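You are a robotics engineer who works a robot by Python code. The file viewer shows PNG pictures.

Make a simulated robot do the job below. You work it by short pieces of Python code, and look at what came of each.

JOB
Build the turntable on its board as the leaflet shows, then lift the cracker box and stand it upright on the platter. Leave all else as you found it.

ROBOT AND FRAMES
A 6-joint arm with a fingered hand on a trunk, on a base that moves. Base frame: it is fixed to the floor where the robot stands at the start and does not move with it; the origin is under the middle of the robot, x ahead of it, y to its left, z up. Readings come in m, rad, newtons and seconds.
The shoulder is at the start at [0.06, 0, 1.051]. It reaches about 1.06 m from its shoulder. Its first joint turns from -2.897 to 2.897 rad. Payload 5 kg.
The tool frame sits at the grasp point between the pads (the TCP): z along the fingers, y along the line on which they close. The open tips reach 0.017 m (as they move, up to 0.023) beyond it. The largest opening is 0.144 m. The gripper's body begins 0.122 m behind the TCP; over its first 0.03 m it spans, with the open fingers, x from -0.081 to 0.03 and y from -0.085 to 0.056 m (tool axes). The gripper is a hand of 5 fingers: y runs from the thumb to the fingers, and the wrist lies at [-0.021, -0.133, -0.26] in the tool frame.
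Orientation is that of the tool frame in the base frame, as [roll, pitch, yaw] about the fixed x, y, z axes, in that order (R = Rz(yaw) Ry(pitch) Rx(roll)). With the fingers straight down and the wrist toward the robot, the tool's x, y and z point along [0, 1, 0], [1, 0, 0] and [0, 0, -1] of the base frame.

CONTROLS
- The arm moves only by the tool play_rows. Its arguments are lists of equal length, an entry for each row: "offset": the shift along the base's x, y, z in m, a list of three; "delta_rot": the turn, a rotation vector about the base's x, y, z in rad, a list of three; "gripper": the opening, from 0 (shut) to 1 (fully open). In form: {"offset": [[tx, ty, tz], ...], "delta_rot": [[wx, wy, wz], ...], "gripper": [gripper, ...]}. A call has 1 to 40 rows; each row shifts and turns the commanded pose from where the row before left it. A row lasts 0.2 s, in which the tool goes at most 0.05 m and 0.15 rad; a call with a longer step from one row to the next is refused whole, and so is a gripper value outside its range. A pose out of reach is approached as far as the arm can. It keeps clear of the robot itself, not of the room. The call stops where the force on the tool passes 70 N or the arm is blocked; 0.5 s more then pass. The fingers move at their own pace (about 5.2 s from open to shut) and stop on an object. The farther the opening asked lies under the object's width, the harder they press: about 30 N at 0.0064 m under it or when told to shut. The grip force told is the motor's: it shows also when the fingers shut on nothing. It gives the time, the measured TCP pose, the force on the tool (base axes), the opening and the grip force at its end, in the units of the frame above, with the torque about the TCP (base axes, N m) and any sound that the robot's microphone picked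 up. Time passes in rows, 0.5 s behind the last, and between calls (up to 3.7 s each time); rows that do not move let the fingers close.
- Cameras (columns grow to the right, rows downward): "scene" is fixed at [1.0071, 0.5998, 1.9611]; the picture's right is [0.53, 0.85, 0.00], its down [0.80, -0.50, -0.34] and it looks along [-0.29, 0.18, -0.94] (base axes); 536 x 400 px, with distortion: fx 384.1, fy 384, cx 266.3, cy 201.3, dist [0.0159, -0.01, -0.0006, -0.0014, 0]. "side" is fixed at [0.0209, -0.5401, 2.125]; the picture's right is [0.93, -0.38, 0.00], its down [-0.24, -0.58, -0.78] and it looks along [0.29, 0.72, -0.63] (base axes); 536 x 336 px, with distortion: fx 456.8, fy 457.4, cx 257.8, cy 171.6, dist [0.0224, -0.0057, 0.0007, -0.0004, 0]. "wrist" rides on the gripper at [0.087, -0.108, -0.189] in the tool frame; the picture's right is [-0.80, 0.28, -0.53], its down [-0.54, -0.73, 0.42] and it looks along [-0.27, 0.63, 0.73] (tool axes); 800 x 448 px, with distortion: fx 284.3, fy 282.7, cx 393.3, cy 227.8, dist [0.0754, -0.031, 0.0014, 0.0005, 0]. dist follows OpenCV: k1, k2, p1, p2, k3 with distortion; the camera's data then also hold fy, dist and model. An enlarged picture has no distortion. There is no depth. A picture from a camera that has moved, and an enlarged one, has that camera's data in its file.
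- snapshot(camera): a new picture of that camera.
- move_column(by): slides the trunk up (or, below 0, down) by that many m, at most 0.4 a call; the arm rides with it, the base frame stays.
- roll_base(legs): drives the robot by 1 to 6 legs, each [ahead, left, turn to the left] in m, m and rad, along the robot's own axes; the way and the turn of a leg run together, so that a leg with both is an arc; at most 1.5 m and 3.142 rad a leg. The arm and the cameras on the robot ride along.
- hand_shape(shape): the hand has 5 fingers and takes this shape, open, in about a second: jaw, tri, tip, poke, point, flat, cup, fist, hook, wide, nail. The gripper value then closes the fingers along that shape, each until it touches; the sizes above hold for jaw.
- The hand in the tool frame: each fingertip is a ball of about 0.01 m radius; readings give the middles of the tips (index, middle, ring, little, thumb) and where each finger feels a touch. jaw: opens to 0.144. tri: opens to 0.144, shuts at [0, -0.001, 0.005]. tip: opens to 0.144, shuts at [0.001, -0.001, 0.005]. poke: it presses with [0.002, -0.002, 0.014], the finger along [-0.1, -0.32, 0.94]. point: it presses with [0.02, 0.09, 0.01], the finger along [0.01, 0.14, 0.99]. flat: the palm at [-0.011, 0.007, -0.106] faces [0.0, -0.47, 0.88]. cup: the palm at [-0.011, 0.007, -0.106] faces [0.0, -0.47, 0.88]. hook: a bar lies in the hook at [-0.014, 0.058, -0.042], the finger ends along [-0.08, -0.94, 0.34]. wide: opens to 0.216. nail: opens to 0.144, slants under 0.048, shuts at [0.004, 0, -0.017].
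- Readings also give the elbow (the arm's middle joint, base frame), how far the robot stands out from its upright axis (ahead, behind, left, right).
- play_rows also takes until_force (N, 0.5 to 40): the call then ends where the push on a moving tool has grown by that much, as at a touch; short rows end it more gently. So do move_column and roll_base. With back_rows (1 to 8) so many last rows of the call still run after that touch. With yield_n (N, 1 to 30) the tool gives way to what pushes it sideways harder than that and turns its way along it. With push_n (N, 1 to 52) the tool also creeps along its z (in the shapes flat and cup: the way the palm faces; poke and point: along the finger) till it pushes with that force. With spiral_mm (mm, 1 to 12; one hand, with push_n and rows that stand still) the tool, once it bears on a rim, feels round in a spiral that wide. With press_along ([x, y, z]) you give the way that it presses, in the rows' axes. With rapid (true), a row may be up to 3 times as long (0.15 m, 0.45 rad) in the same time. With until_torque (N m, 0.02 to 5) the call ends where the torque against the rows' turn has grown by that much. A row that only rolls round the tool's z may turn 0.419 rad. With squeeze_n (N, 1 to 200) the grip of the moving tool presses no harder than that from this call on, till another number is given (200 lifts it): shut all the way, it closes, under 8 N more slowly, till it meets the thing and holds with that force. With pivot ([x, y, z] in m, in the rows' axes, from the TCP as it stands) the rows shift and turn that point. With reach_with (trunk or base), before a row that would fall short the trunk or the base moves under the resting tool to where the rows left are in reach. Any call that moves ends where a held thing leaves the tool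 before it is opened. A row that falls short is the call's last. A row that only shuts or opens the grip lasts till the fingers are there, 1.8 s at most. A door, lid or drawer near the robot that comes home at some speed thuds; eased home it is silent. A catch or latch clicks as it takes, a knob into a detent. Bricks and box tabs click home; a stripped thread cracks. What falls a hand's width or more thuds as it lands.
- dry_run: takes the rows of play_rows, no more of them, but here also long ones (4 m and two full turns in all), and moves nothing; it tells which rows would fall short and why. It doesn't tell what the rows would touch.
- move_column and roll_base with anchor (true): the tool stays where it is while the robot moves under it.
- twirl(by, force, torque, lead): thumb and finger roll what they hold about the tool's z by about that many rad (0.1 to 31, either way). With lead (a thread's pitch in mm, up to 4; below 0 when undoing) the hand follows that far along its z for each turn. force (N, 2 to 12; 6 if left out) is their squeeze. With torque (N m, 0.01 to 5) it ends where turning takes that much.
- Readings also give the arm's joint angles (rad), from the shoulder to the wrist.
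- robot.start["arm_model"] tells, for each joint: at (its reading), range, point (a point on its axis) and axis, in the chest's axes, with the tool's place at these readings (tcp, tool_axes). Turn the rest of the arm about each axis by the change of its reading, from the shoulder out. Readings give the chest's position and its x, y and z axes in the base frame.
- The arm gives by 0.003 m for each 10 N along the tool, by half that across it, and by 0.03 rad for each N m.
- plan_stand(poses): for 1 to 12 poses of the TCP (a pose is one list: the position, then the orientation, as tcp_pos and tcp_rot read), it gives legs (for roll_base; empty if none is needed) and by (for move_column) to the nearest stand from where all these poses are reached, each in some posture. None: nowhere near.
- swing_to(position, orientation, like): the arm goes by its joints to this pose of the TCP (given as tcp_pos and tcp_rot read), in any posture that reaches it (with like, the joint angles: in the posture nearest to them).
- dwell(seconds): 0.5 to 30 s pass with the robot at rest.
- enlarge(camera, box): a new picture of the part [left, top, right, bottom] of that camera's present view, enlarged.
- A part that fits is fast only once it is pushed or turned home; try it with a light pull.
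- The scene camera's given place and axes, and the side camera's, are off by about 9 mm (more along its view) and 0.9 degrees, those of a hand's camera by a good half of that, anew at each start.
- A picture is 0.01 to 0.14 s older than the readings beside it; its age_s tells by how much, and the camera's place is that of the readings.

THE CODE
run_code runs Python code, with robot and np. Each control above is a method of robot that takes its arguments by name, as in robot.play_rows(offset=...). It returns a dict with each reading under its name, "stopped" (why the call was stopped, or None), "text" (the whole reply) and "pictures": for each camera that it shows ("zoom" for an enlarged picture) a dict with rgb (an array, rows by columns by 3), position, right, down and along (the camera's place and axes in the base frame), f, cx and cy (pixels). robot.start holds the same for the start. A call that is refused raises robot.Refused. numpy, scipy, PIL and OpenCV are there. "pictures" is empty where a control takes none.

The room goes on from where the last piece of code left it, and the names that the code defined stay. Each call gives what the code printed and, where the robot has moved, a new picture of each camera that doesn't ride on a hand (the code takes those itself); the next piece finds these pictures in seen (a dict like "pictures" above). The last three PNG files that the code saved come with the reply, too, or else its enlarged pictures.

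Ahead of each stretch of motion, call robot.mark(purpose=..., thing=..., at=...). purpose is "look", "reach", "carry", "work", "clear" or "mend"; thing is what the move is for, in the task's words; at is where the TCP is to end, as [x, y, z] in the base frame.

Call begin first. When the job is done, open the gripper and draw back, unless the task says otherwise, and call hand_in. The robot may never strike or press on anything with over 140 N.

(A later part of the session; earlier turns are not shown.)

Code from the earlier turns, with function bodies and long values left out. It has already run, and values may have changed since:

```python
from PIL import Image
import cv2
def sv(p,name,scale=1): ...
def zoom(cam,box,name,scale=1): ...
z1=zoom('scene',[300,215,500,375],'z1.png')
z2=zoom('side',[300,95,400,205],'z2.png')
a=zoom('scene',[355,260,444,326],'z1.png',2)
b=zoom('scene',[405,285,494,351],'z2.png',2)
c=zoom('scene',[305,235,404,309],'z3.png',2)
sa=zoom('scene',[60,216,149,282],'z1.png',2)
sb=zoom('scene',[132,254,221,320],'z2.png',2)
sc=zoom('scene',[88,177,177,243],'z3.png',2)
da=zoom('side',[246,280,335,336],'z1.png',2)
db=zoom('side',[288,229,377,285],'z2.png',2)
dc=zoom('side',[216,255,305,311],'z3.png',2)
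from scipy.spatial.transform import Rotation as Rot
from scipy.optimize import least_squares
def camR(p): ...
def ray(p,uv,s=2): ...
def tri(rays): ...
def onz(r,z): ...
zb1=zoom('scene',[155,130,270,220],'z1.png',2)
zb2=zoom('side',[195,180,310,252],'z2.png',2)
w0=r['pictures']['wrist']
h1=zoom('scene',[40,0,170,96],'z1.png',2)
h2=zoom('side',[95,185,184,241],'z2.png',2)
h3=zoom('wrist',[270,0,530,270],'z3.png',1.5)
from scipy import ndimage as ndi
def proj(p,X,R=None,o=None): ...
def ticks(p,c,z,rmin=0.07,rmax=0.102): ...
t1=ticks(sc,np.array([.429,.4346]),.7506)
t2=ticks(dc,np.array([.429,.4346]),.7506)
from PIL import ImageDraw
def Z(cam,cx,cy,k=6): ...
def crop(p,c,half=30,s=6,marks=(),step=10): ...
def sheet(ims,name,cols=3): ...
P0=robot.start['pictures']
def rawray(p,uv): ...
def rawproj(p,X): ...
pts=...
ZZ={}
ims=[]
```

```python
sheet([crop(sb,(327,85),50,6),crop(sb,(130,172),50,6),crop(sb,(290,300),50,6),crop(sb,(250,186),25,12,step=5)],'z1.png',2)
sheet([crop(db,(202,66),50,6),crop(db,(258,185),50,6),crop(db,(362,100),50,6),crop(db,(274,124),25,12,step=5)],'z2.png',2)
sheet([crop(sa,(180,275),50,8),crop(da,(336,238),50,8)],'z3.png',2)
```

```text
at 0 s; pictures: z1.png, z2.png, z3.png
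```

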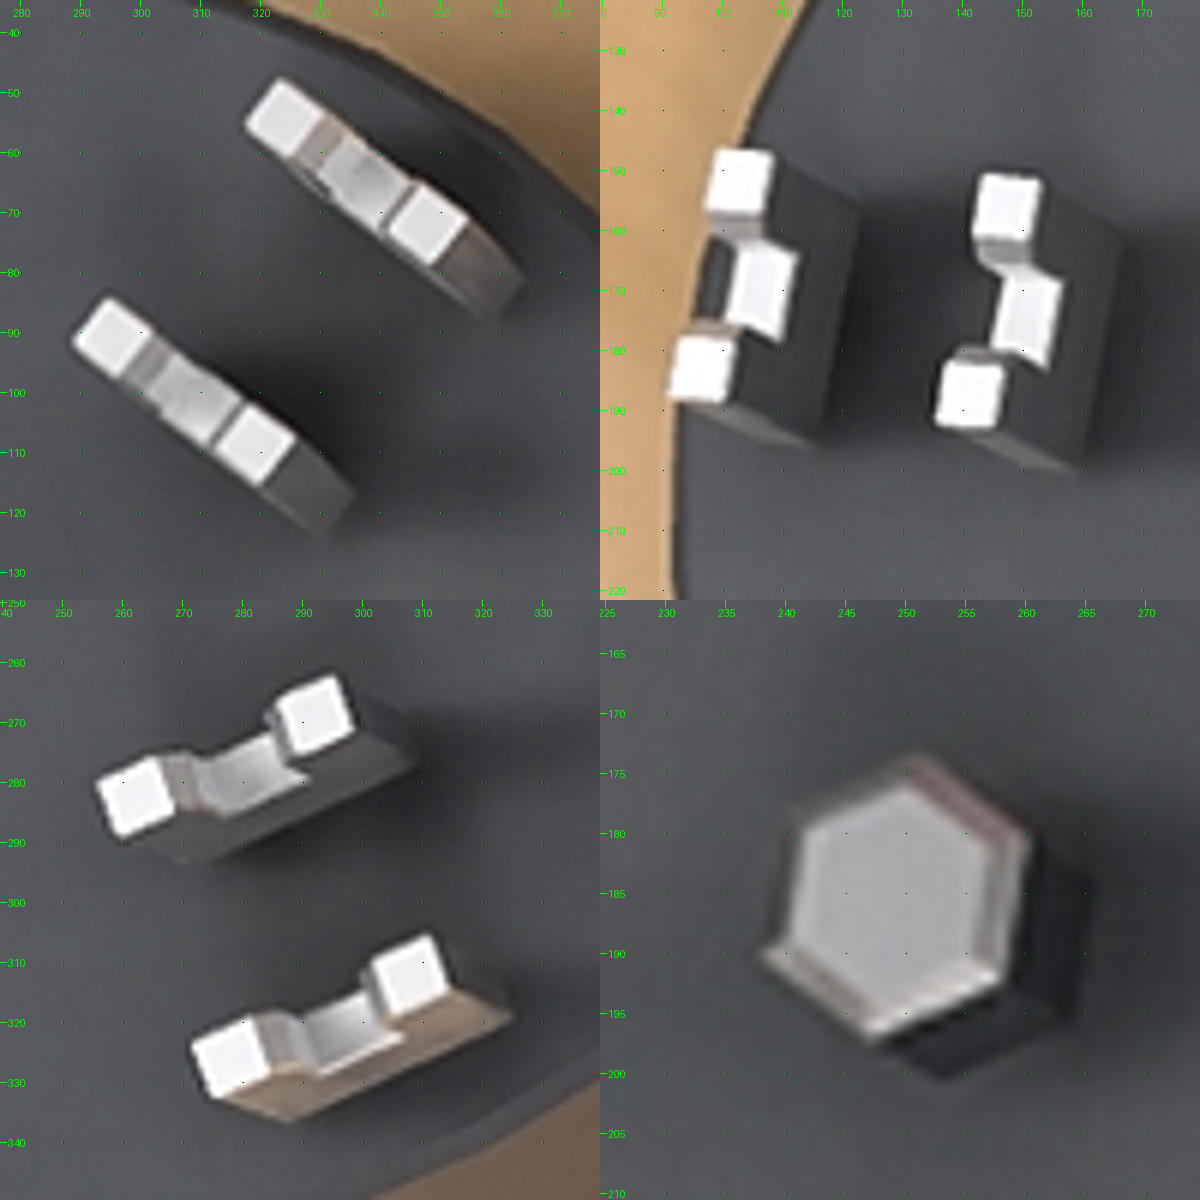

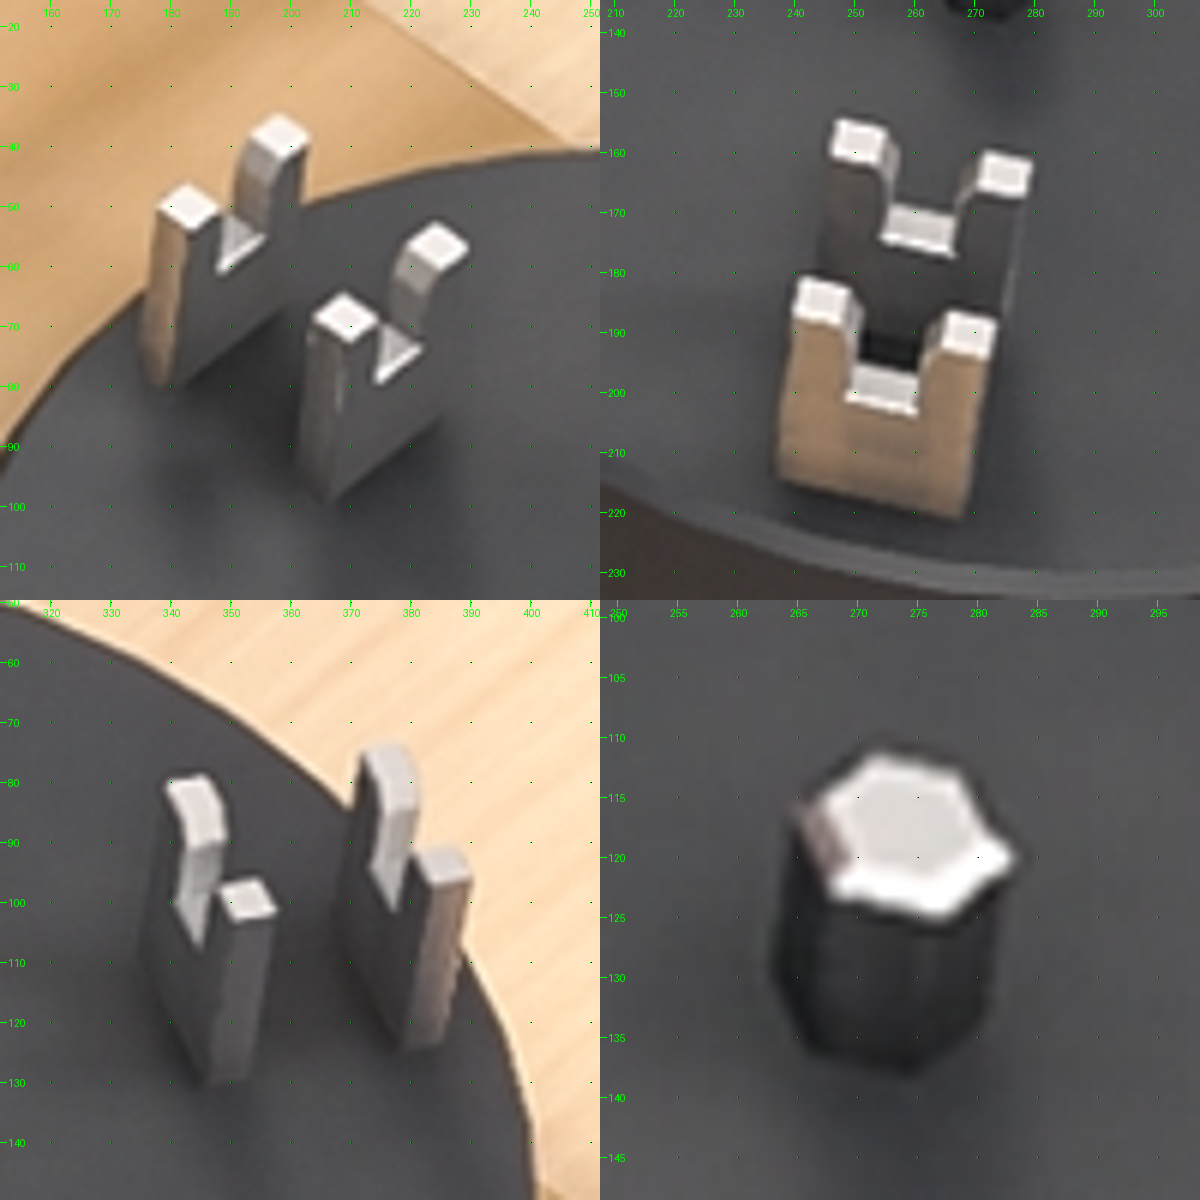

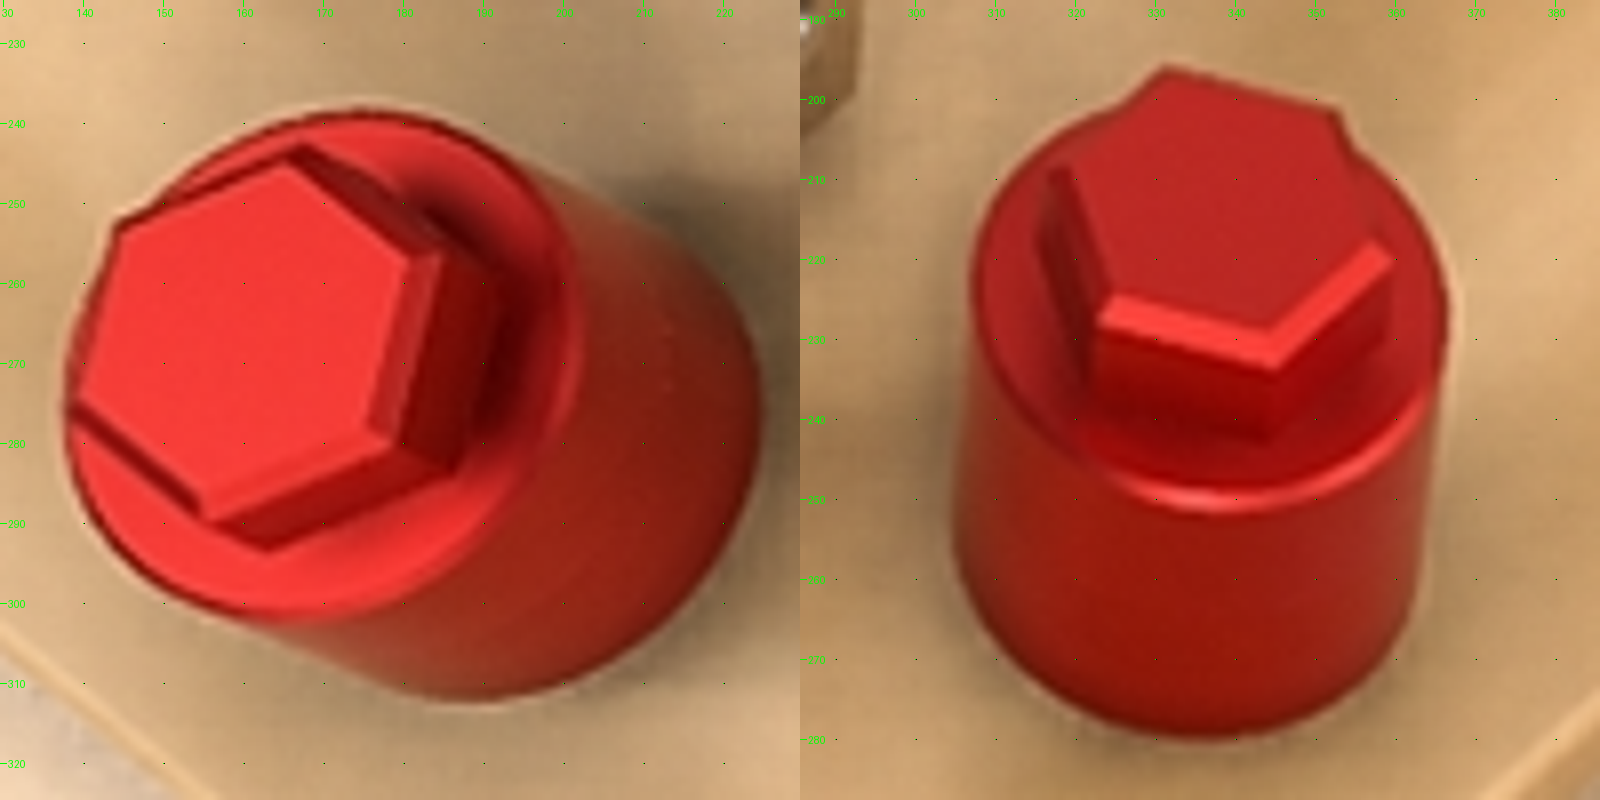

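```python
from scipy.sparse import lil_matrix
def pose(r): return np.array(r['tcp_pos'],float),Rot.from_euler('xyz',r['tcp_rot']).as_matrix()
T0=pose(robot.start)
OBS=[]  # (pic, uv, name, sigma, toolpose or None)
def add(p,uv,name,sig=0.5,s=1,T=None):
    OBS.append((p,((uv[0]+.5)/s-.5,(uv[1]+.5)/s-.5),name,sig,T))
def sh(x,y,ox,oy,s): return ((x+.5)/s-.5+ox,(y+.5)/s-.5+oy)
for i in range(36):
    add(sc,t1[i,3:5],f'tick{i}',.3); add(dc,t2[i,3:5],f'tick{i}',.3)
fk={'Ao0':(sh(283,116,277,35,6),sh(188,205,152,16,6)),'Ao1':(sh(428,224,277,35,6),sh(279,136,152,16,6)),
'Ai0':(sh(111,337,277,35,6),sh(345,316,152,16,6)),'Ai1':(sh(254,443,277,35,6),sh(437,245,152,16,6)),
'Bo0':(sh(140,181,80,122,6),sh(222,301,208,135,6)),'Bo1':(sh(102,368,80,122,6),sh(368,335,208,135,6)),
'Bi0':(sh(407,206,80,122,6),sh(259,142,208,135,6)),'Bi1':(sh(370,394,80,122,6),sh(405,175,208,135,6)),
'Ci0':(sh(316,116,240,250,6),sh(189,194,312,50,6)),'Ci1':(sh(136,197,240,250,6),sh(248,299,312,50,6)),
'Co0':(sh(411,375,240,250,6),sh(384,163,312,50,6)),'Co1':(sh(231,457,240,250,6),sh(443,267,312,50,6))}
for k,(u,v) in fk.items(): add(sb,u,'fk'+k,.35); add(db,v,'fk'+k,.35)
add(sb,sh(290,292,225,161,12),'shaft',.35); add(db,sh(305,220,249,99,12),'shaft',.35)
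add(sa,sh(243,332,130,225,8),'hub',.35); add(da,sh(421,202,286,188,8),'hub',.35)
for k,(u,v) in {'T1':((270.8,197.2),(266.8,154.5)),'B1':((274.3,198.3),(270.5,165.5)),'B2':((259.5,196.8),(276.3,170.3)),'L1':((264.3,196.5),(270.3,164.2)),'L2':((282.8,199.8),(271,164.5)),'M1':((269.5,198.3),(271.3,169.7))}.items():
    add(ZZ[k,'scene'],u,k,.8); add(ZZ[k,'side'],v,k,.8)
add(ZZ['M1','wrist'],(399.5,219.5),'M1',1.5)
add(h3,(303,587),'T1',1.5,1.5)
add(sa,(14,408),'B3',1,2); add(dc,(35,388),'B4',1,2); add(h3,(615,624),'B4',1.5,1.5)
bx={'bxTfm':((503,80),(331,125),(533,135)),'bxTfp':((648,141),(415,56),(520,77)),'bxTnp':((432,517),(706,203),(692,165)),'bxTnm':((280,458),(627,281),(705,215)),
'bxBnp':((518,727),(703,548),None),'bxBnm':((387,662),(622,623),(568,378)),'bxBfm':(None,(346,467),(415,337)),'logo':((413,441),(639,200),(675,166)),
'scr0':((278,29),None,(340,513)),'scr1':((254,72),None,(371,515))}
for k,v in bx.items():
    for p,q,s in zip((zb1,zb2,h3),v,(2,2,1.5)):
        if q is not None: add(p,q,k,.7 if k=='logo' else 1.5,s)
LEVEL=[([f'tick{i}' for i in range(36)],0.0002),(['fk'+k for k in fk],0.0001),(['B1','B2','B3','B4'],0.0003),(['T1','scr0','scr1'],0.0003),(['T1','M1','bxBnp','bxBnm','bxBfm'],0.002)]
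CAL={c:np.zeros(6) for c in('scene','side','wrist')}
def cpose(p,cal=None):
    d=(CAL if cal is None else cal)[p['cam']]
    if '_R' not in p: p['_R']=camR(p)
    R=p['_R']; return R@cv2.Rodrigues(np.array(d[3:]))[0], np.array(p['position'])+R@d[:3]
def cray(p,uv,s=1):
    R,o=cpose(p); u=(uv[0]+.5)/s-.5; v=(uv[1]+.5)/s-.5
    d=R@np.array([(u-p['cx'])/p['f'],(v-p['cy'])/p['f'],1.]); return o,d/np.linalg.norm(d)
def cproj(p,X):
    R,o=cpose(p); return proj(p,X,R,o)
PT={};PRI={}
def BA(verbose=True):
    names=sorted({o[2] for o in OBS})
    for n in names:
        if n in PT: continue
        rs=[]
        for p,uv,m,s,T in OBS:
            if m==n:
                o,d=cray(p,uv)
                if T is not None: o,d=T[1].T@(o-T[0]),T[1].T@d
                rs.append((o,d))
        PT[n]=PRI[n][0] if n in PRI else (tri(rs)[0] if len(rs)>1 else onz(rs[0],.71))
    idx={n:18+3*i for i,n in enumerate(names)}
    x0=np.r_[CAL['scene'],CAL['side'],CAL['wrist'],np.concatenate([PT[n] for n in names])]
    def f(x):
        cal={'scene':x[:6],'side':x[6:12],'wrist':x[12:18]};cache={};r=[]
        for p,uv,n,s,T in OBS:
            if id(p) not in cache: cache[id(p)]=cpose(p,cal)
            R,o=cache[id(p)];X=x[idx[n]:idx[n]+3]
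            if T is not None: X=T[0]+T[1]@X
            Y=(X-o)@R
            r+= [(p['f']*Y[0]/Y[2]+p['cx']-uv[0])/s,(p['f']*Y[1]/Y[2]+p['cy']-uv[1])/s]
        for g,s in LEVEL:
            z=np.array([x[idx[n]+2] for n in g]); r+=list((z-z.mean())/s)
        for n,(v,s) in PRI.items():
            if n in idx: r+=list((x[idx[n]:idx[n]+3]-v)/s)
        sg=np.r_[.005,.005,.008,[np.radians(.55)]*3]
        r+=list(x[:6]/sg)+list(x[6:12]/sg)+list(x[12:18]/(sg*.55))
        return np.array(r)
    S=least_squares(f,x0,x_scale=1e-3,loss='soft_l1',f_scale=2.,max_nfev=25)
    x=S.x
    CAL.update({'scene':x[:6],'side':x[6:12],'wrist':x[12:18]})
    for n in names: PT[n]=x[idx[n]:idx[n]+3]
    C=np.linalg.pinv(S.jac.T@S.jac);sd=np.sqrt(np.diag(C))
    if verbose:
        for c in CAL: print(c,(CAL[c][:3]*1000).round(1),np.degrees(CAL[c][3:]).round(2))
        print('rms',np.sqrt(np.mean(S.fun**2)))
        for i,o in enumerate(OBS):
            e=S.fun[2*i:2*i+2]
            if np.abs(e).max()>2.5: print(' res',o[2],o[0]['cam'],(e*o[3]).round(1))
        for n in('hub','shaft'): print(n,PT[n],sd[idx[n]:idx[n]+3])
BA()
for n in PT:
    if not n.startswith('tick'): print(n,PT[n])
```

```text
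scene [-2.1 16.9 -4.9] [0.51 0.18 0.83]
side [10.4 12.4 -2. ] [ 0.46 -0.46 -0.48]
wrist [-3.4  6.2 13. ] [-0.61 -0.35 -0.13]
rms 0.8594458092305405
 res M1 side [ 0.8 -4.1]
 res bxTfp side [ 1.6 -4.8]
 res bxTnp side [ 1.5 -6.4]
 res bxTnm side [ 2.6 -5.8]
 res logo side [ 1.2 -4.4]
hub [0.5061 0.2425 0.7532] [0.0052 0.0045 0.0068]
shaft [0.7322 0.4412 0.7927] [0.0059 0.0045 0.0066]
B1 [0.7522 0.6778 0.7093]
B2 [0.8791 0.3584 0.7094]
B3 [0.4092 0.1729 0.7093]
B4 [0.2823 0.4907 0.7094]
L1 [0.8805 0.929  0.9681]
L2 [1.2804 1.0911 0.9619]
M1 [1.0874 0.653  0.7049]
T1 [0.1711 0.7146 0.7007]
bxBfm [0.4277 0.7575 0.7047]
bxBnm [0.5107 0.622  0.7053]
bxBnp [0.5612 0.6524 0.7011]
bxTfm [0.4291 0.7562 0.9165]
bxTfp [0.4779 0.7868 0.9174]
bxTnm [0.5127 0.6224 0.9158]
bxTnp [0.5599 0.6529 0.9186]
fkAi0 [0.7066 0.4843 0.8049]
fkAi1 [0.7209 0.4901 0.8049]
fkAo0 [0.6982 0.5053 0.8049]
fkAo1 [0.7126 0.5111 0.8048]
fkBi0 [0.6953 0.4071 0.8048]
fkBi1 [0.7074 0.3975 0.8048]
fkBo0 [0.6814 0.3894 0.8048]
fkBo1 [0.6934 0.3799 0.8048]
fkCi0 [0.7824 0.4417 0.8049]
fkCi1 [0.7803 0.4262 0.8049]
fkCo0 [0.8045 0.4383 0.8048]
fkCo1 [0.8024 0.4229 0.8048]
hub [0.5061 0.2425 0.7532]
logo [0.5333 0.6629 0.9183]
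scr0 [0.2359 0.7235 0.701 ]
scr1 [0.2489 0.7048 0.701 ]
shaft [0.7322 0.4412 0.7927]
at 0 s; pictures: none, as the robot has not moved
```

```python
for o in OBS:
    p,uv,n,s,T=o
    if not n.startswith('tick') and not n.startswith('fk'): print(n,p['cam'],(cproj(p,PT[n])[0]-uv).round(1))
print({k:v for k,v in h3.items() if k not in('rgb','_R')},h3['rgb'].shape)
print({k:v for k,v in zb2.items() if k not in('rgb','_R')},zb2['rgb'].shape)
def cmpz(p,q):
    s=p['f']/q['f'];M=np.array([[s,0,p['cx']-s*q['cx']],[0,s,p['cy']-s*q['cy']]])
    sift=cv2.SIFT_create()
    k1,d1=sift.detectAndCompute(np.asarray(p['rgb']).astype(np.uint8),None);k2,d2=sift.detectAndCompute(np.asarray(q['rgb']).astype(np.uint8),None)
    m=[a for a,b in cv2.BFMatcher().knnMatch(d1,d2,2) if a.distance<.6*b.distance]
    e=np.array([np.array(k1[a.queryIdx].pt)-M@np.r_[k2[a.trainIdx].pt,1] for a in m])
    return len(m),np.median(e,0)
print(cmpz(da,dc)); print(cmpz(Z('side',250,215),zb2)); print(cmpz(Z('scene',208,175),zb1)); print(cmpz(Z('wrist',390,90),h3))
```

```text
shaft scene [-0.   0.2]
shaft side [-0.2 -0. ]
hub scene [0.  0.1]
hub side [-0.1 -0. ]
T1 scene [-1.8 -0. ]
T1 side [-0.1 -1.1]
B1 scene [-0.2 -0. ]
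B1 side [ 0.  -0.3]
B2 scene [ 0.1 -0. ]
B2 side [0.  0.2]
L1 scene [0.  0.5]
L1 side [-1.1 -0.1]
L2 scene [0.6 0.2]
L2 side [-1.1  1.9]
M1 scene [-0.9 -0.4]
M1 side [ 0.8 -4.1]
M1 wrist [-0.8  0.4]
T1 wrist [ 1.4 -1.8]
B3 scene [-0.  0.]
B4 side [0.2 0.6]
B4 wrist [-1.5 -0.5]
bxTfm scene [-2.  -0.4]
bxTfm side [ 2.2 -3.5]
bxTfm wrist [-0.2 -0.2]
bxTfp scene [-1.3 -0.6]
bxTfp side [ 1.6 -4.8]
bxTfp wrist [0.6 0.1]
bxTnp scene [-3.6 -0.3]
bxTnp side [ 1.5 -6.4]
bxTnp wrist [-1.  -1.2]
bxTnm scene [-1.1 -1.1]
bxTnm side [ 2.6 -5.8]
bxTnm wrist [0.5 0.6]
bxBnp scene [-0.9  0.3]
bxBnp side [-0.2 -1.1]
bxBnm scene [-1.6 -0.1]
bxBnm side [ 1.1 -2.9]
bxBnm wrist [-0.1  0.5]
bxBfm side [ 0.9 -2.7]
bxBfm wrist [0.6 1.3]
logo scene [-0.6 -0.5]
logo side [ 1.2 -4.4]
logo wrist [-0.6  1.2]
scr0 scene [0.2 1.1]
scr0 wrist [ 0.6 -0.9]
scr1 scene [0.1 1.4]
scr1 wrist [ 0.2 -0.8]
{'position': array([-0.0718,  0.7073,  1.186 ]), 'right': array([ 0.2833, -0.7955,  0.5357]), 'down': array([-0.7249, -0.5433, -0.4233]), 'along': array([ 0.6278, -0.2684, -0.7307]), 'f': 481.7, 'cx': 389.3, 'cy': 376.2, 'age_s': 0.023, 'cam': 'wrist'} (448, 800, 3)
{'position': array([ 0.0209, -0.5401,  2.125 ]), 'right': array([ 0.9261, -0.3772,  0.    ]), 'down': array([-0.238 , -0.5844, -0.7758]), 'along': array([ 0.2926,  0.7184, -0.631 ]), 'f': 2110.3, 'cx': 292.3, 'cy': -38.9, 'age_s': 0.023, 'cam': 'side'} (332, 536, 3)
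(26, array([-0.0419, -0.2609]))
(222, array([0.1492, 0.016 ]))
(180, array([-0.0441,  0.0973]))
(103, array([0.9323, 0.6149]))
at 0 s; pictures: 035_zoom.png, 036_zoom.png, 037_zoom.png
```

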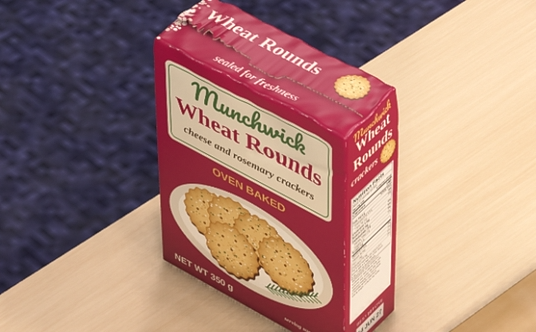

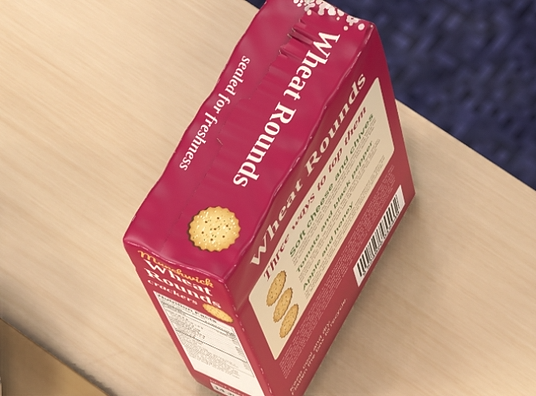

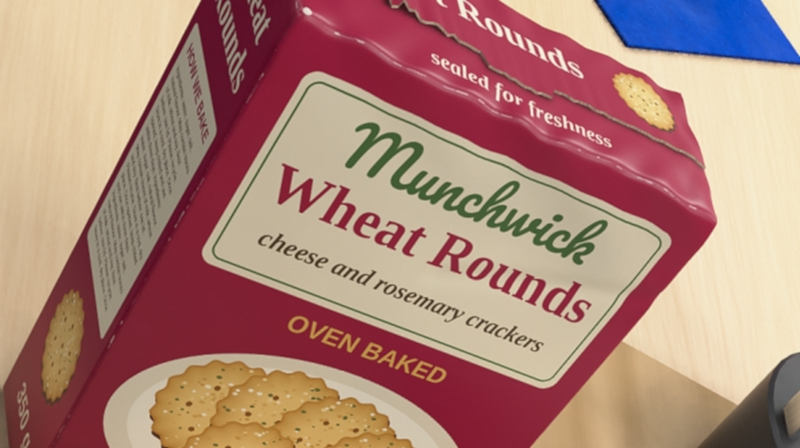

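```python
def skew(v): return np.array([[0,-v[2],v[1]],[v[2],0,-v[0]],[-v[1],v[0],0]])
CAL={c:np.zeros(7) for c in('scene','side','wrist')}
FS=0.003
def cpose(p,cal=None):
    d=(CAL if cal is None else cal)[p['cam']]
    if '_R' not in p: p['_R']=camR(p)
    R=p['_R']; return R@cv2.Rodrigues(np.array(d[3:6]))[0], np.array(p['position'])+R@d[:3]
def cf(p): return p['f']*(1+CAL[p['cam']][6])
def cray(p,uv,s=1):
    R,o=cpose(p); u=(uv[0]+.5)/s-.5; v=(uv[1]+.5)/s-.5
    d=R@np.array([(u-p['cx'])/cf(p),(v-p['cy'])/cf(p),1.]); return o,d/np.linalg.norm(d)
def cproj(p,X):
    R,o=cpose(p); Y=(np.atleast_2d(X)-o)@R
    return np.c_[cf(p)*Y[:,0]/Y[:,2]+p['cx'],cf(p)*Y[:,1]/Y[:,2]+p['cy']]
def BA(show=('hub','shaft'),it=20):
    global COV,IDX
    names=sorted({o[2] for o in OBS})
    for n in names:
        if n in PT: continue
        rs=[]
        for p,uv,m,s,T in OBS:
            if m==n:
                o,d=cray(p,uv)
                if T is not None: o,d=T[1].T@(o-T[0]),T[1].T@d
                rs.append((o,d))
        PT[n]=np.array(PRI[n][0],float) if n in PRI else (tri(rs)[0] if len(rs)>1 else onz(rs[0],.71))
    ci={'scene':0,'side':7,'wrist':14}
    idx={n:21+3*i for i,n in enumerate(names)};N=21+3*len(names)
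    sg=np.r_[.005,.005,.008,[np.radians(.55)]*3,FS]
    for k in range(it):
        H=np.eye(N)*1e-2;g=np.zeros(N);E=[]
        def acc(ii,J,r,w=1):
            H[np.ix_(ii,ii)]+=w*J.T@J; g[ii]+=w*J.T@r
        for p,uv,n,s,T in OBS:
            R,o=cpose(p);X=PT[n];A=np.eye(3)
            if T is not None: X=T[0]+T[1]@X;A=T[1]
            Y=(X-o)@R;f=cf(p)
            e=np.array([f*Y[0]/Y[2]+p['cx']-uv[0],f*Y[1]/Y[2]+p['cy']-uv[1]]);E.append(e)
            D=f/Y[2]*np.array([[1,0,-Y[0]/Y[2]],[0,1,-Y[1]/Y[2]]])
            J=np.c_[-D@R.T@p['_R'],D@skew(Y),p['f']*Y[:2]/Y[2],D@R.T@A]/s
            c=ci[p['cam']];q=np.linalg.norm(e)/s
            acc(list(range(c,c+7))+list(range(idx[n],idx[n]+3)),J,e/s,1 if q<2.5 else 2.5/q)
        for G,s in LEVEL:
            z=np.array([PT[n][2] for n in G]);m=len(G)
            acc([idx[n]+2 for n in G],(np.eye(m)-1/m)/s,(z-z.mean())/s)
        for n,(v,s) in PRI.items():
            if n in idx: acc(list(range(idx[n],idx[n]+3)),np.diag(np.ones(3)/s),(PT[n]-v)/s)
        for c,i in ci.items():
            s=sg*(np.r_[[.55]*6,1] if c=='wrist' else 1); acc(list(range(i,i+7)),np.diag(1/s),CAL[c]/s)
        dx=-np.linalg.solve(H,g)
        for c,i in ci.items(): CAL[c]=CAL[c]+dx[i:i+7]
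        for n in names: PT[n]=PT[n]+dx[idx[n]:idx[n]+3]
    COV=np.linalg.inv(H);IDX=idx;sd=np.sqrt(np.diag(COV))
    for c in CAL: print(c,(CAL[c][:3]*1000).round(1),np.degrees(CAL[c][3:6]).round(2),round(CAL[c][6],4))
    q=np.array([e/o[3] for e,o in zip(E,OBS)]);print('rms',np.sqrt(np.mean(q**2)),'step',np.abs(dx).max())
    for e,o in zip(E,OBS):
        if np.abs(e).max()>2.5*o[3]: print(' res',o[2],o[0]['cam'],e.round(1))
    for n in show: print(n,PT[n],sd[idx[n]:idx[n]+3])
BA()
for n in PT:
    if not n.startswith('tick'): print(n,PT[n])
```

```text
scene [-2.1 -1.  -7.1] [ 0.64 -0.1   0.8 ] -0.0004
side [ 0.3 -2.7  2.7] [ 0.54 -0.54 -0.54] 0.0005
wrist [-0.6  0.6  2.5] [-0.39 -0.16 -0.2 ] 0.0013
rms 0.3528786156664843 step 8.09947610068517e-16
hub [0.495  0.2514 0.7806] [0.003  0.003  0.0039]
shaft [0.7181 0.4483 0.8194] [0.0034 0.003  0.0038]
B1 [0.7373 0.6815 0.7375]
B2 [0.8629 0.3668 0.7375]
B3 [0.3991 0.1823 0.7374]
B4 [0.2737 0.4969 0.7374]
L1 [0.8643 0.9291 0.9935]
L2 [1.2549 1.0851 0.993 ]
M1 [1.068  0.6579 0.7294]
T1 [0.1632 0.7173 0.7281]
bxBfm [0.4164 0.7609 0.7293]
bxBnm [0.4982 0.627  0.7295]
bxBnp [0.5488 0.6564 0.7286]
bxTfm [0.4168 0.7598 0.9362]
bxTfp [0.4651 0.79   0.9365]
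bxTnm [0.4997 0.6276 0.9348]
bxTnp [0.5468 0.6583 0.9366]
fkAi0 [0.6929 0.4908 0.8313]
fkAi1 [0.7069 0.4965 0.8313]
fkAo0 [0.6845 0.5115 0.8313]
fkAo1 [0.6987 0.5172 0.8313]
fkBi0 [0.6818 0.4146 0.8313]
fkBi1 [0.6937 0.4051 0.8313]
fkBo0 [0.6681 0.3971 0.8313]
fkBo1 [0.68   0.3877 0.8313]
fkCi0 [0.7677 0.4489 0.8313]
fkCi1 [0.7656 0.4337 0.8313]
fkCo0 [0.7895 0.4456 0.8313]
fkCo1 [0.7875 0.4305 0.8313]
hub [0.495  0.2514 0.7806]
logo [0.5204 0.6673 0.9387]
scr0 [0.2255 0.7259 0.7281]
scr1 [0.2382 0.7076 0.7281]
shaft [0.7181 0.4483 0.8194]
at 0 s; pictures: none, as the robot has not moved
```

```python
def hexang(P):
    P=np.array(P)[:,:2];c=P.mean(0);d=P-c
    a=np.angle(np.exp(6j*np.arctan2(d[:,1],d[:,0])).sum())/6
    return c,np.degrees(a)%60,np.linalg.norm(d,axis=1).mean()
print('shaft',hexang([onz(cray(sb,sh(x-600,y-600,225,161,12)),PT['shaft'][2]) for x,y in [(907,785),(988,845),(975,953),(876,1000),(790,940),(803,832)]]))
print('shaft outer',hexang([onz(cray(sb,sh(x-600,y-600,225,161,12)),PT['shaft'][2]-.001) for x,y in [(922,752),(1030,836),(1008,980),(872,1043),(760,960),(785,815)]]))
print('hub',hexang([onz(cray(sa,sh(x,y,130,225,8)),PT['hub'][2]) for x,y in [(285,163),(405,262),(366,432),(201,501),(80,402),(120,234)]]))
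print('hub',hexang([onz(cray(da,sh(x-800,y,286,188,8)),PT['hub'][2]) for x,y in [(1165,70),(1332,113),(1373,240),(1275,333),(1112,293),(1068,165)]]))
TK=np.array([PT[f'tick{i}'] for i in range(36)]);PC=TK.mean(0);print('platter',PC,hexang(TK[2::6]))
print('hole',hexang([onz(cray(sc,q,2),PC[2]) for q in [(534,349),(571,377),(560,422),(513,442),(474,413),(485,367)]]))
FK={}
for k in 'ABC':
    i=(PT[f'fk{k}i0']+PT[f'fk{k}i1'])/2;o=(PT[f'fk{k}o0']+PT[f'fk{k}o1'])/2
    FK[k]=(i+o)/2;d=FK[k]-PT['shaft']
    print(k,FK[k],np.linalg.norm(o-i),np.degrees(np.arctan2(*(o-i)[1::-1])),np.degrees(np.arctan2(d[1],d[0])),np.hypot(*d[:2]))
sheet([crop(sa,q,45,6) for q in[(168,125),(255,193),(343,262)]]+[crop(da,q,45,6) for q in[(188,247),(266,181),(342,118)]],'z1.png',3)
def circ(c,r,ax=(0,0,1),n=48,a0=0):
    ax=np.array(ax,float);ax/=np.linalg.norm(ax)
    e1=np.array([1.,0,0]) if abs(ax[2])>.9 else np.cross(ax,[0,0,1.]);e1=e1-ax*(e1@ax);e1/=np.linalg.norm(e1);e2=np.cross(ax,e1)
    t=a0+np.linspace(0,2*np.pi,n+1)
    return np.array(c)+r*(np.outer(np.cos(t),e1)+np.outer(np.sin(t),e2))
h=PT['hub'];M=[circ([h[0],h[1],z],.018) for z in(.7375,.7705)]
s_=PT['shaft'];M2=[circ([s_[0],s_[1],z],.085) for z in(.7375,.8055)]+[circ([s_[0],s_[1],.8075],.0058,n=6,a0=np.radians(22))]
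sheet([crop(sa,(180,275),50,8,[cproj(sa,m) for m in M]),crop(da,(336,238),50,8,[cproj(da,m) for m in M])],'z2.png',2)
M3=[circ(PC-[0,0,d],.0975) for d in(0,.008)]
sheet([crop(sb,(268,198),190,2,[cproj(sb,m) for m in M2],50),crop(db,(268,166),(190,160),2,[cproj(db,m) for m in M2],50),crop(sc,(268,198),190,2,[cproj(sc,m) for m in M3],50),crop(dc,(268,166),(190,160),2,[cproj(dc,m) for m in M3],50)],'z3.png',2)
```

```text
shaft (array([0.7181, 0.4483]), np.float64(23.72898596890855), np.float64(0.004399686011091048))
shaft outer (array([0.7181, 0.4483]), np.float64(22.43382419869279), np.float64(0.005914142513368335))
hub (array([0.4949, 0.2514]), np.float64(22.09893284998983), np.float64(0.011068853319031622))
hub (array([0.495 , 0.2513]), np.float64(22.36778156769306), np.float64(0.01110316574375973))
platter [0.4187 0.442  0.7796] (array([0.4187, 0.442 ]), np.float64(21.77416227933153), np.float64(0.08686118724591384))
hole (array([0.4191, 0.4419]), np.float64(21.155491923985), np.float64(0.013653856067834862))
A [0.6957 0.504  0.8313] 0.022286143404723173 111.82666679663942 111.8689631022857 0.06005391762806254
B [0.6809 0.4011 0.8313] 0.022184342988314336 -128.18897841733963 -128.26845820934776 0.06007121722648962
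C [0.7776 0.4397 0.8313] 0.022092952996200753 -8.505360209206598 -8.236183516899748 0.06009990966806545
at 0 s; pictures: z1.png, z2.png, z3.png
```

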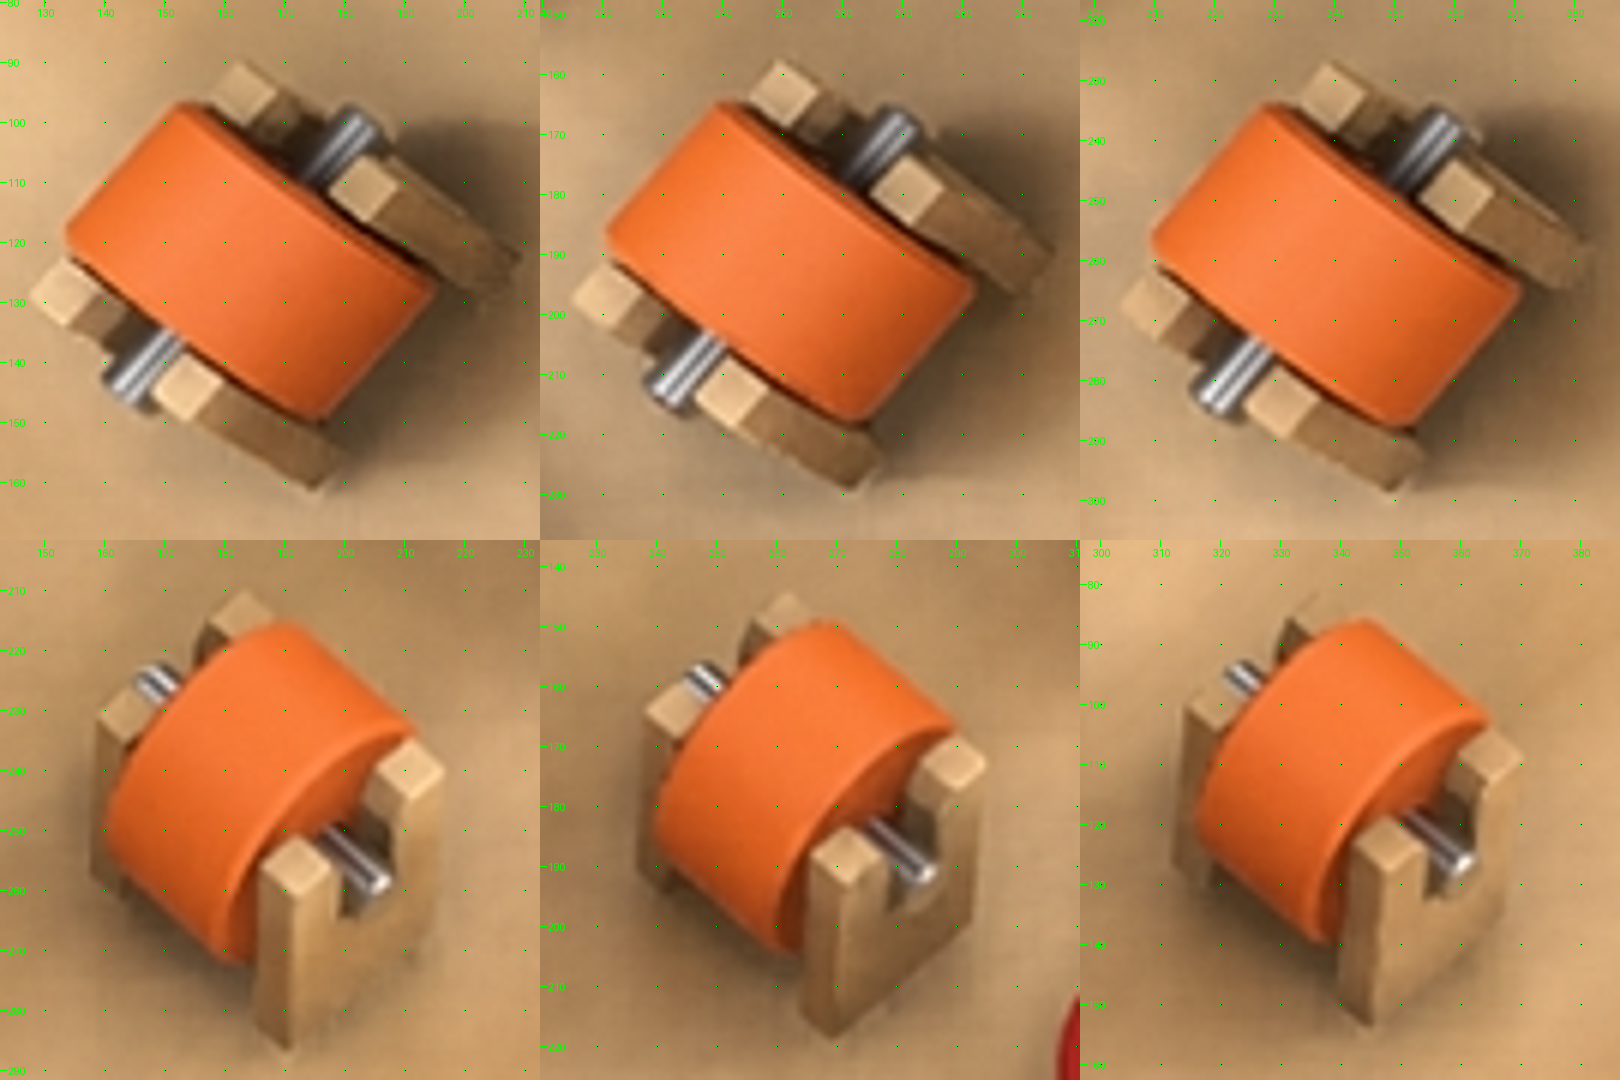

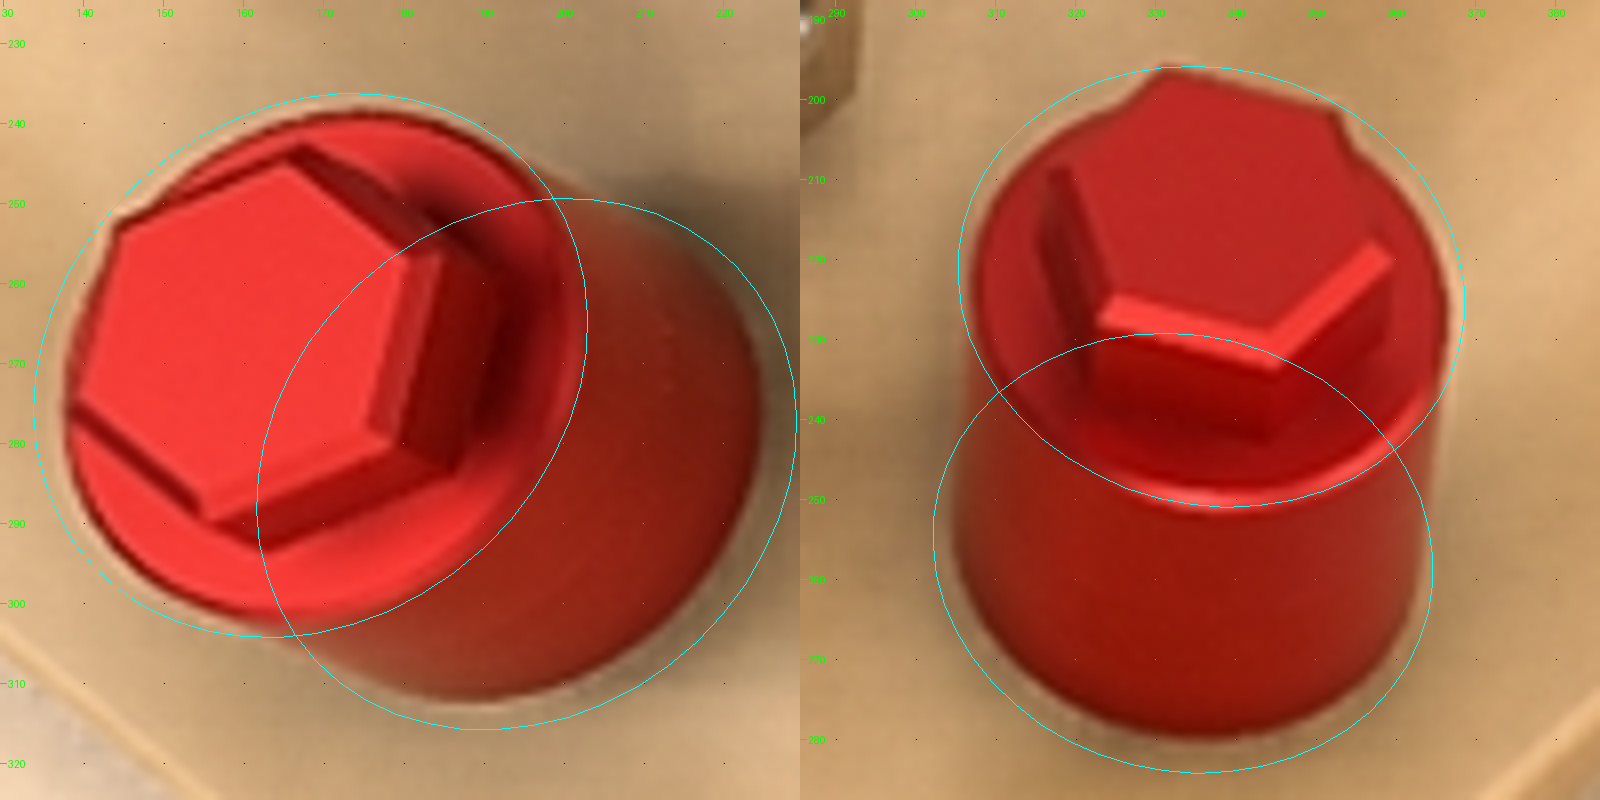

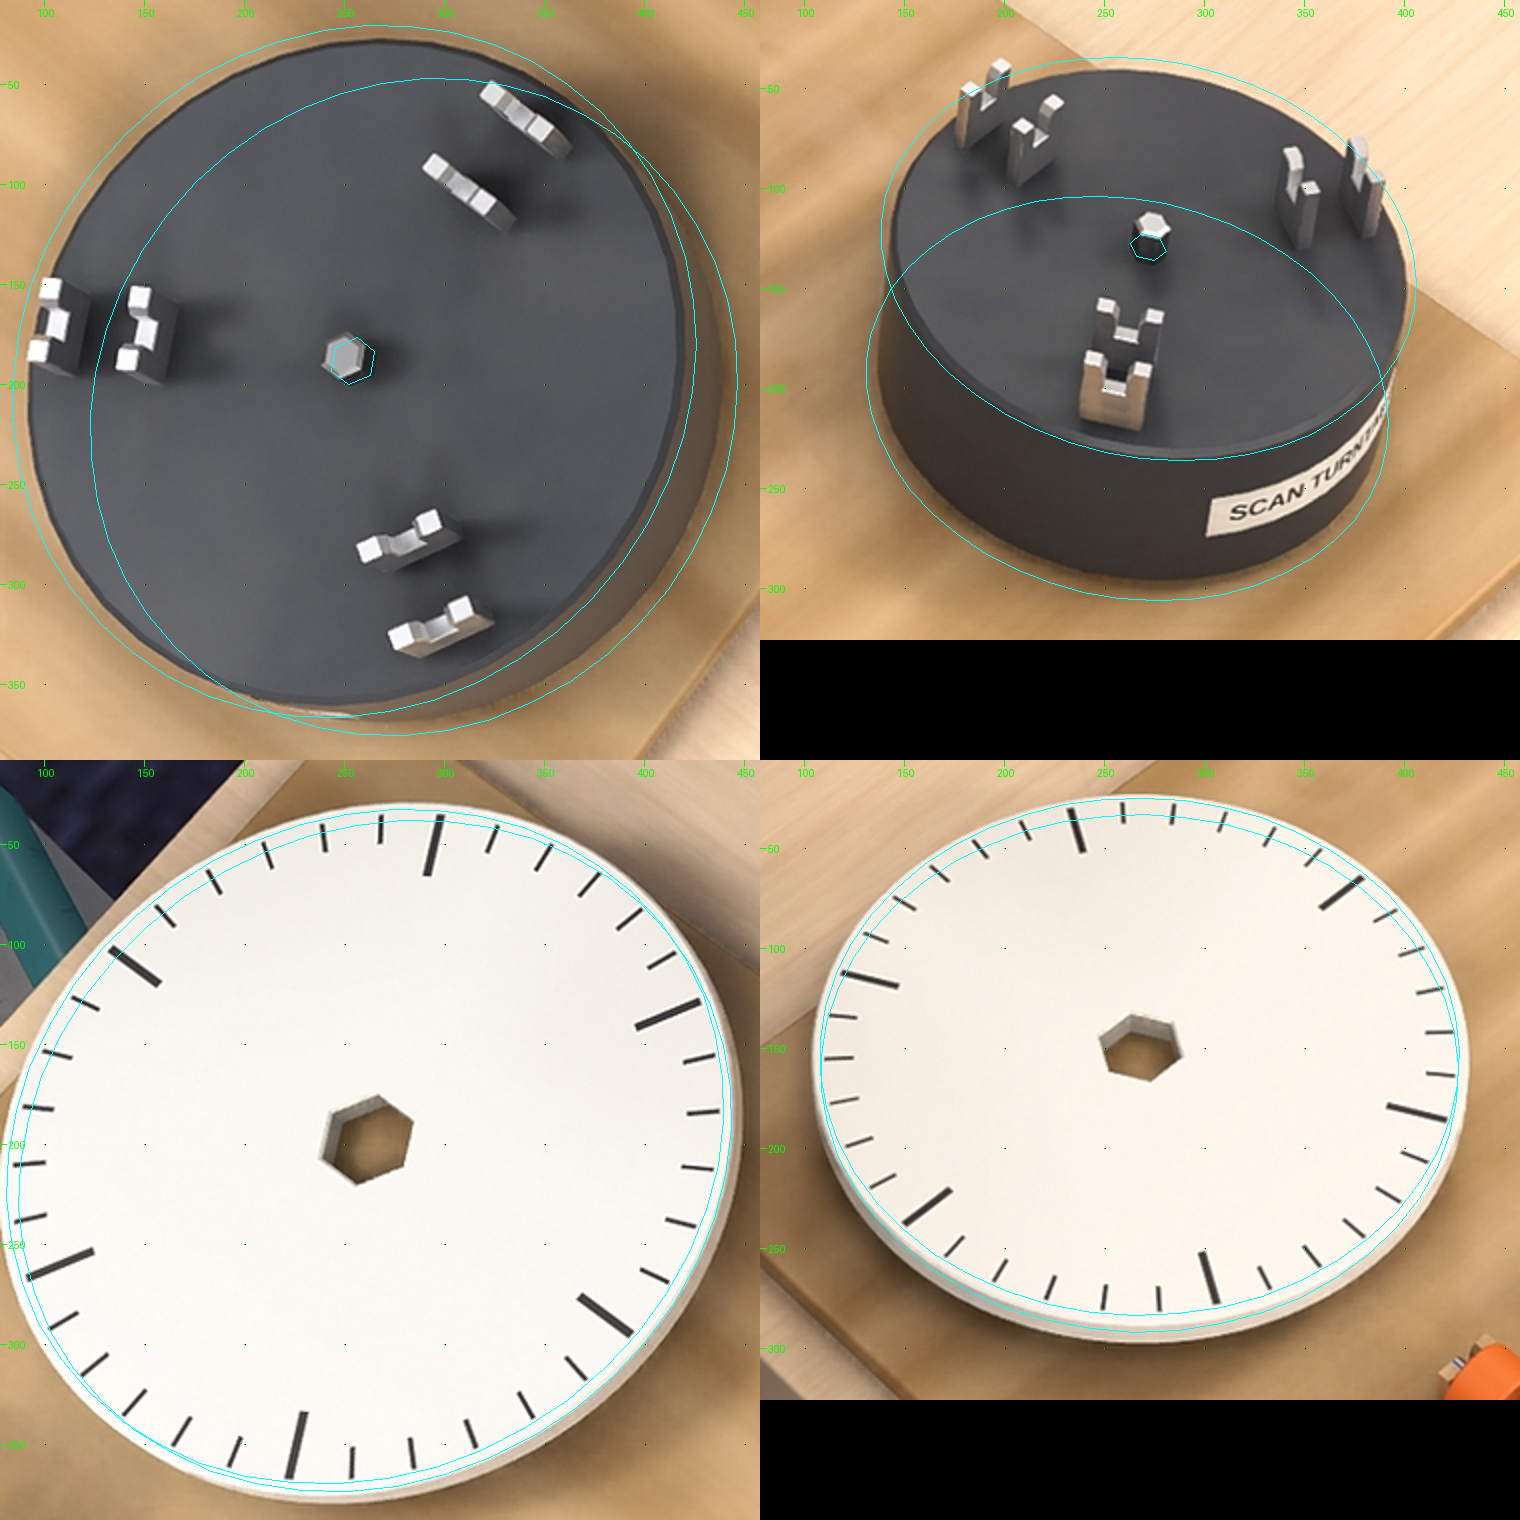

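```python
# cradle tops: (scene sheet px),(side sheet px)
so=[(123,80),(210,148),(298,217)];do=[(143,202),(221,136),(297,73)]
cr=[{'fm':((243,95),(135,712)),'fp':((365,188),(243,615)),'nm':((65,291),(297,866)),'np':((189,388),(410,769))},
    {'fm':((783,93),(682,707)),'fp':((907,190),None),'nm':((608,296),(848,855)),'np':((731,396),(953,762))},
    {'fm':((1333,95),None),'fp':((1457,195),None),'nm':((1155,302),(1388,845)),'np':((1281,404),(1490,755))}]
for i in range(3):
    for k,(u,v) in cr[i].items():
        add(sa,sh(u[0]-540*i,u[1],*so[i],6),f'cr{i}{k}',.5)
        if v is not None and k[0]=='n': add(da,sh(v[0]-540*i,v[1]-540,*do[i],6),f'cr{i}{k}',.5)
LEVEL.append(([f'cr{i}{k}' for i in range(3) for k in cr[0]],.0001))
for i,q in enumerate([(286,80),(217,112),(340,171),(271,202)]): pass
BA()
def cradle(i): return np.mean([PT[f'cr{i}{k}'] for k in cr[0]],0)
ims=[]
ax=np.array([np.cos(np.radians(111.8)),np.sin(np.radians(111.8)),0])
def rollerM(c,ax,r=.014,w=.0075,L=.016): return [circ(c+ax*s*w,r,ax) for s in(-1,1)]+[circ(c+ax*s*L,.0025,ax) for s in(-1,1)]
for p in(sa,da):
    for i in range(3):
        c=cradle(i)-[0,0,.008];print(c)
        ims.append(crop(p,cproj(p,c)[0],40,6,[cproj(p,m) for m in rollerM(c,ax)]))
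sheet(ims,'z1.png',3)
def Rdown(deg):
    a=np.radians(deg);y=np.array([np.cos(a),np.sin(a),0]);z=np.array([0,0,-1.]);return np.c_[np.cross(y,z),y,z]
def eul(R): return Rot.from_matrix(R).as_euler('xyz')
keys=[((.495,.251,.86),21.8),((.495,.251,.76),21.8),((.495,.251,.88),21.8),((.718,.448,.88),21.8),((.718,.448,.83),21.8),((.41,.28,.88),21.8),((.41,.28,.76),21.8),((.696,.504,.83),21.8),((.681,.401,.88),-38.2),((.681,.401,.828),-38.2),((.53,.33,.76),21.8),((.778,.44,.88),81.8),((.778,.44,.828),81.8),((.419,.442,.75),21.8),((.718,.448,.82),21.8),((.483,.708,1.0),31),((.483,.708,.9),31),((.718,.448,1.06),31),((.718,.448,1.12),31)]
p,R=T0;off=[];dr=[]
for q,a in keys:
    off.append((np.array(q)-p).tolist());dr.append(Rot.from_matrix(Rdown(a)@R.T).as_rotvec().tolist());p=np.array(q);R=Rdown(a)
print(sum(np.linalg.norm(o) for o in off))
r=robot.dry_run(offset=off[:15],delta_rot=dr[:15],gripper=[1]*15);print(r['text'])
print(robot.plan_stand(poses=[list(q)+eul(Rdown(a)).tolist() for q,a in keys[7:]])['text'])
```

```text
scene [-1.6 -1.5 -7.5] [ 0.61 -0.12  0.8 ] -0.0006
side [-0.  -1.8  2.6] [ 0.58 -0.52 -0.54] 0.0003
wrist [-0.5  0.5  2.6] [-0.37 -0.14 -0.2 ] 0.0013
rms 0.3576960875956778 step 9.033179238129783e-16
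hub [0.4952 0.251  0.7809] [0.0029 0.003  0.0039]
shaft [0.7184 0.4481 0.8197] [0.0034 0.003  0.0038]
[0.4141 0.2781 0.7577]
[0.4745 0.3022 0.7577]
[0.535  0.3264 0.7577]
[0.4141 0.2781 0.7577]
[0.4745 0.3022 0.7577]
[0.535  0.3264 0.7577]
4.328091702225686
would fall short: row 12, 13, 14, 15 (row 12: the arm can't take that pose from this posture; short by 0.25 m and 0.89 rad; another posture of the arm reaches the last pose; with reach_with the robot looks for a place from which the rows are in reach)
fingertips at the last pose, as now bent (base frame): [[0.79, 0.485, 0.815], [0.8, 0.462, 0.814], [0.81, 0.441, 0.82], [0.815, 0.42, 0.846], [0.641, 0.416, 0.817]]
legs: [[0.075, 0.075, 0.0]]
by: 0.1
at 0 s; pictures: scene, side, z1.png
```

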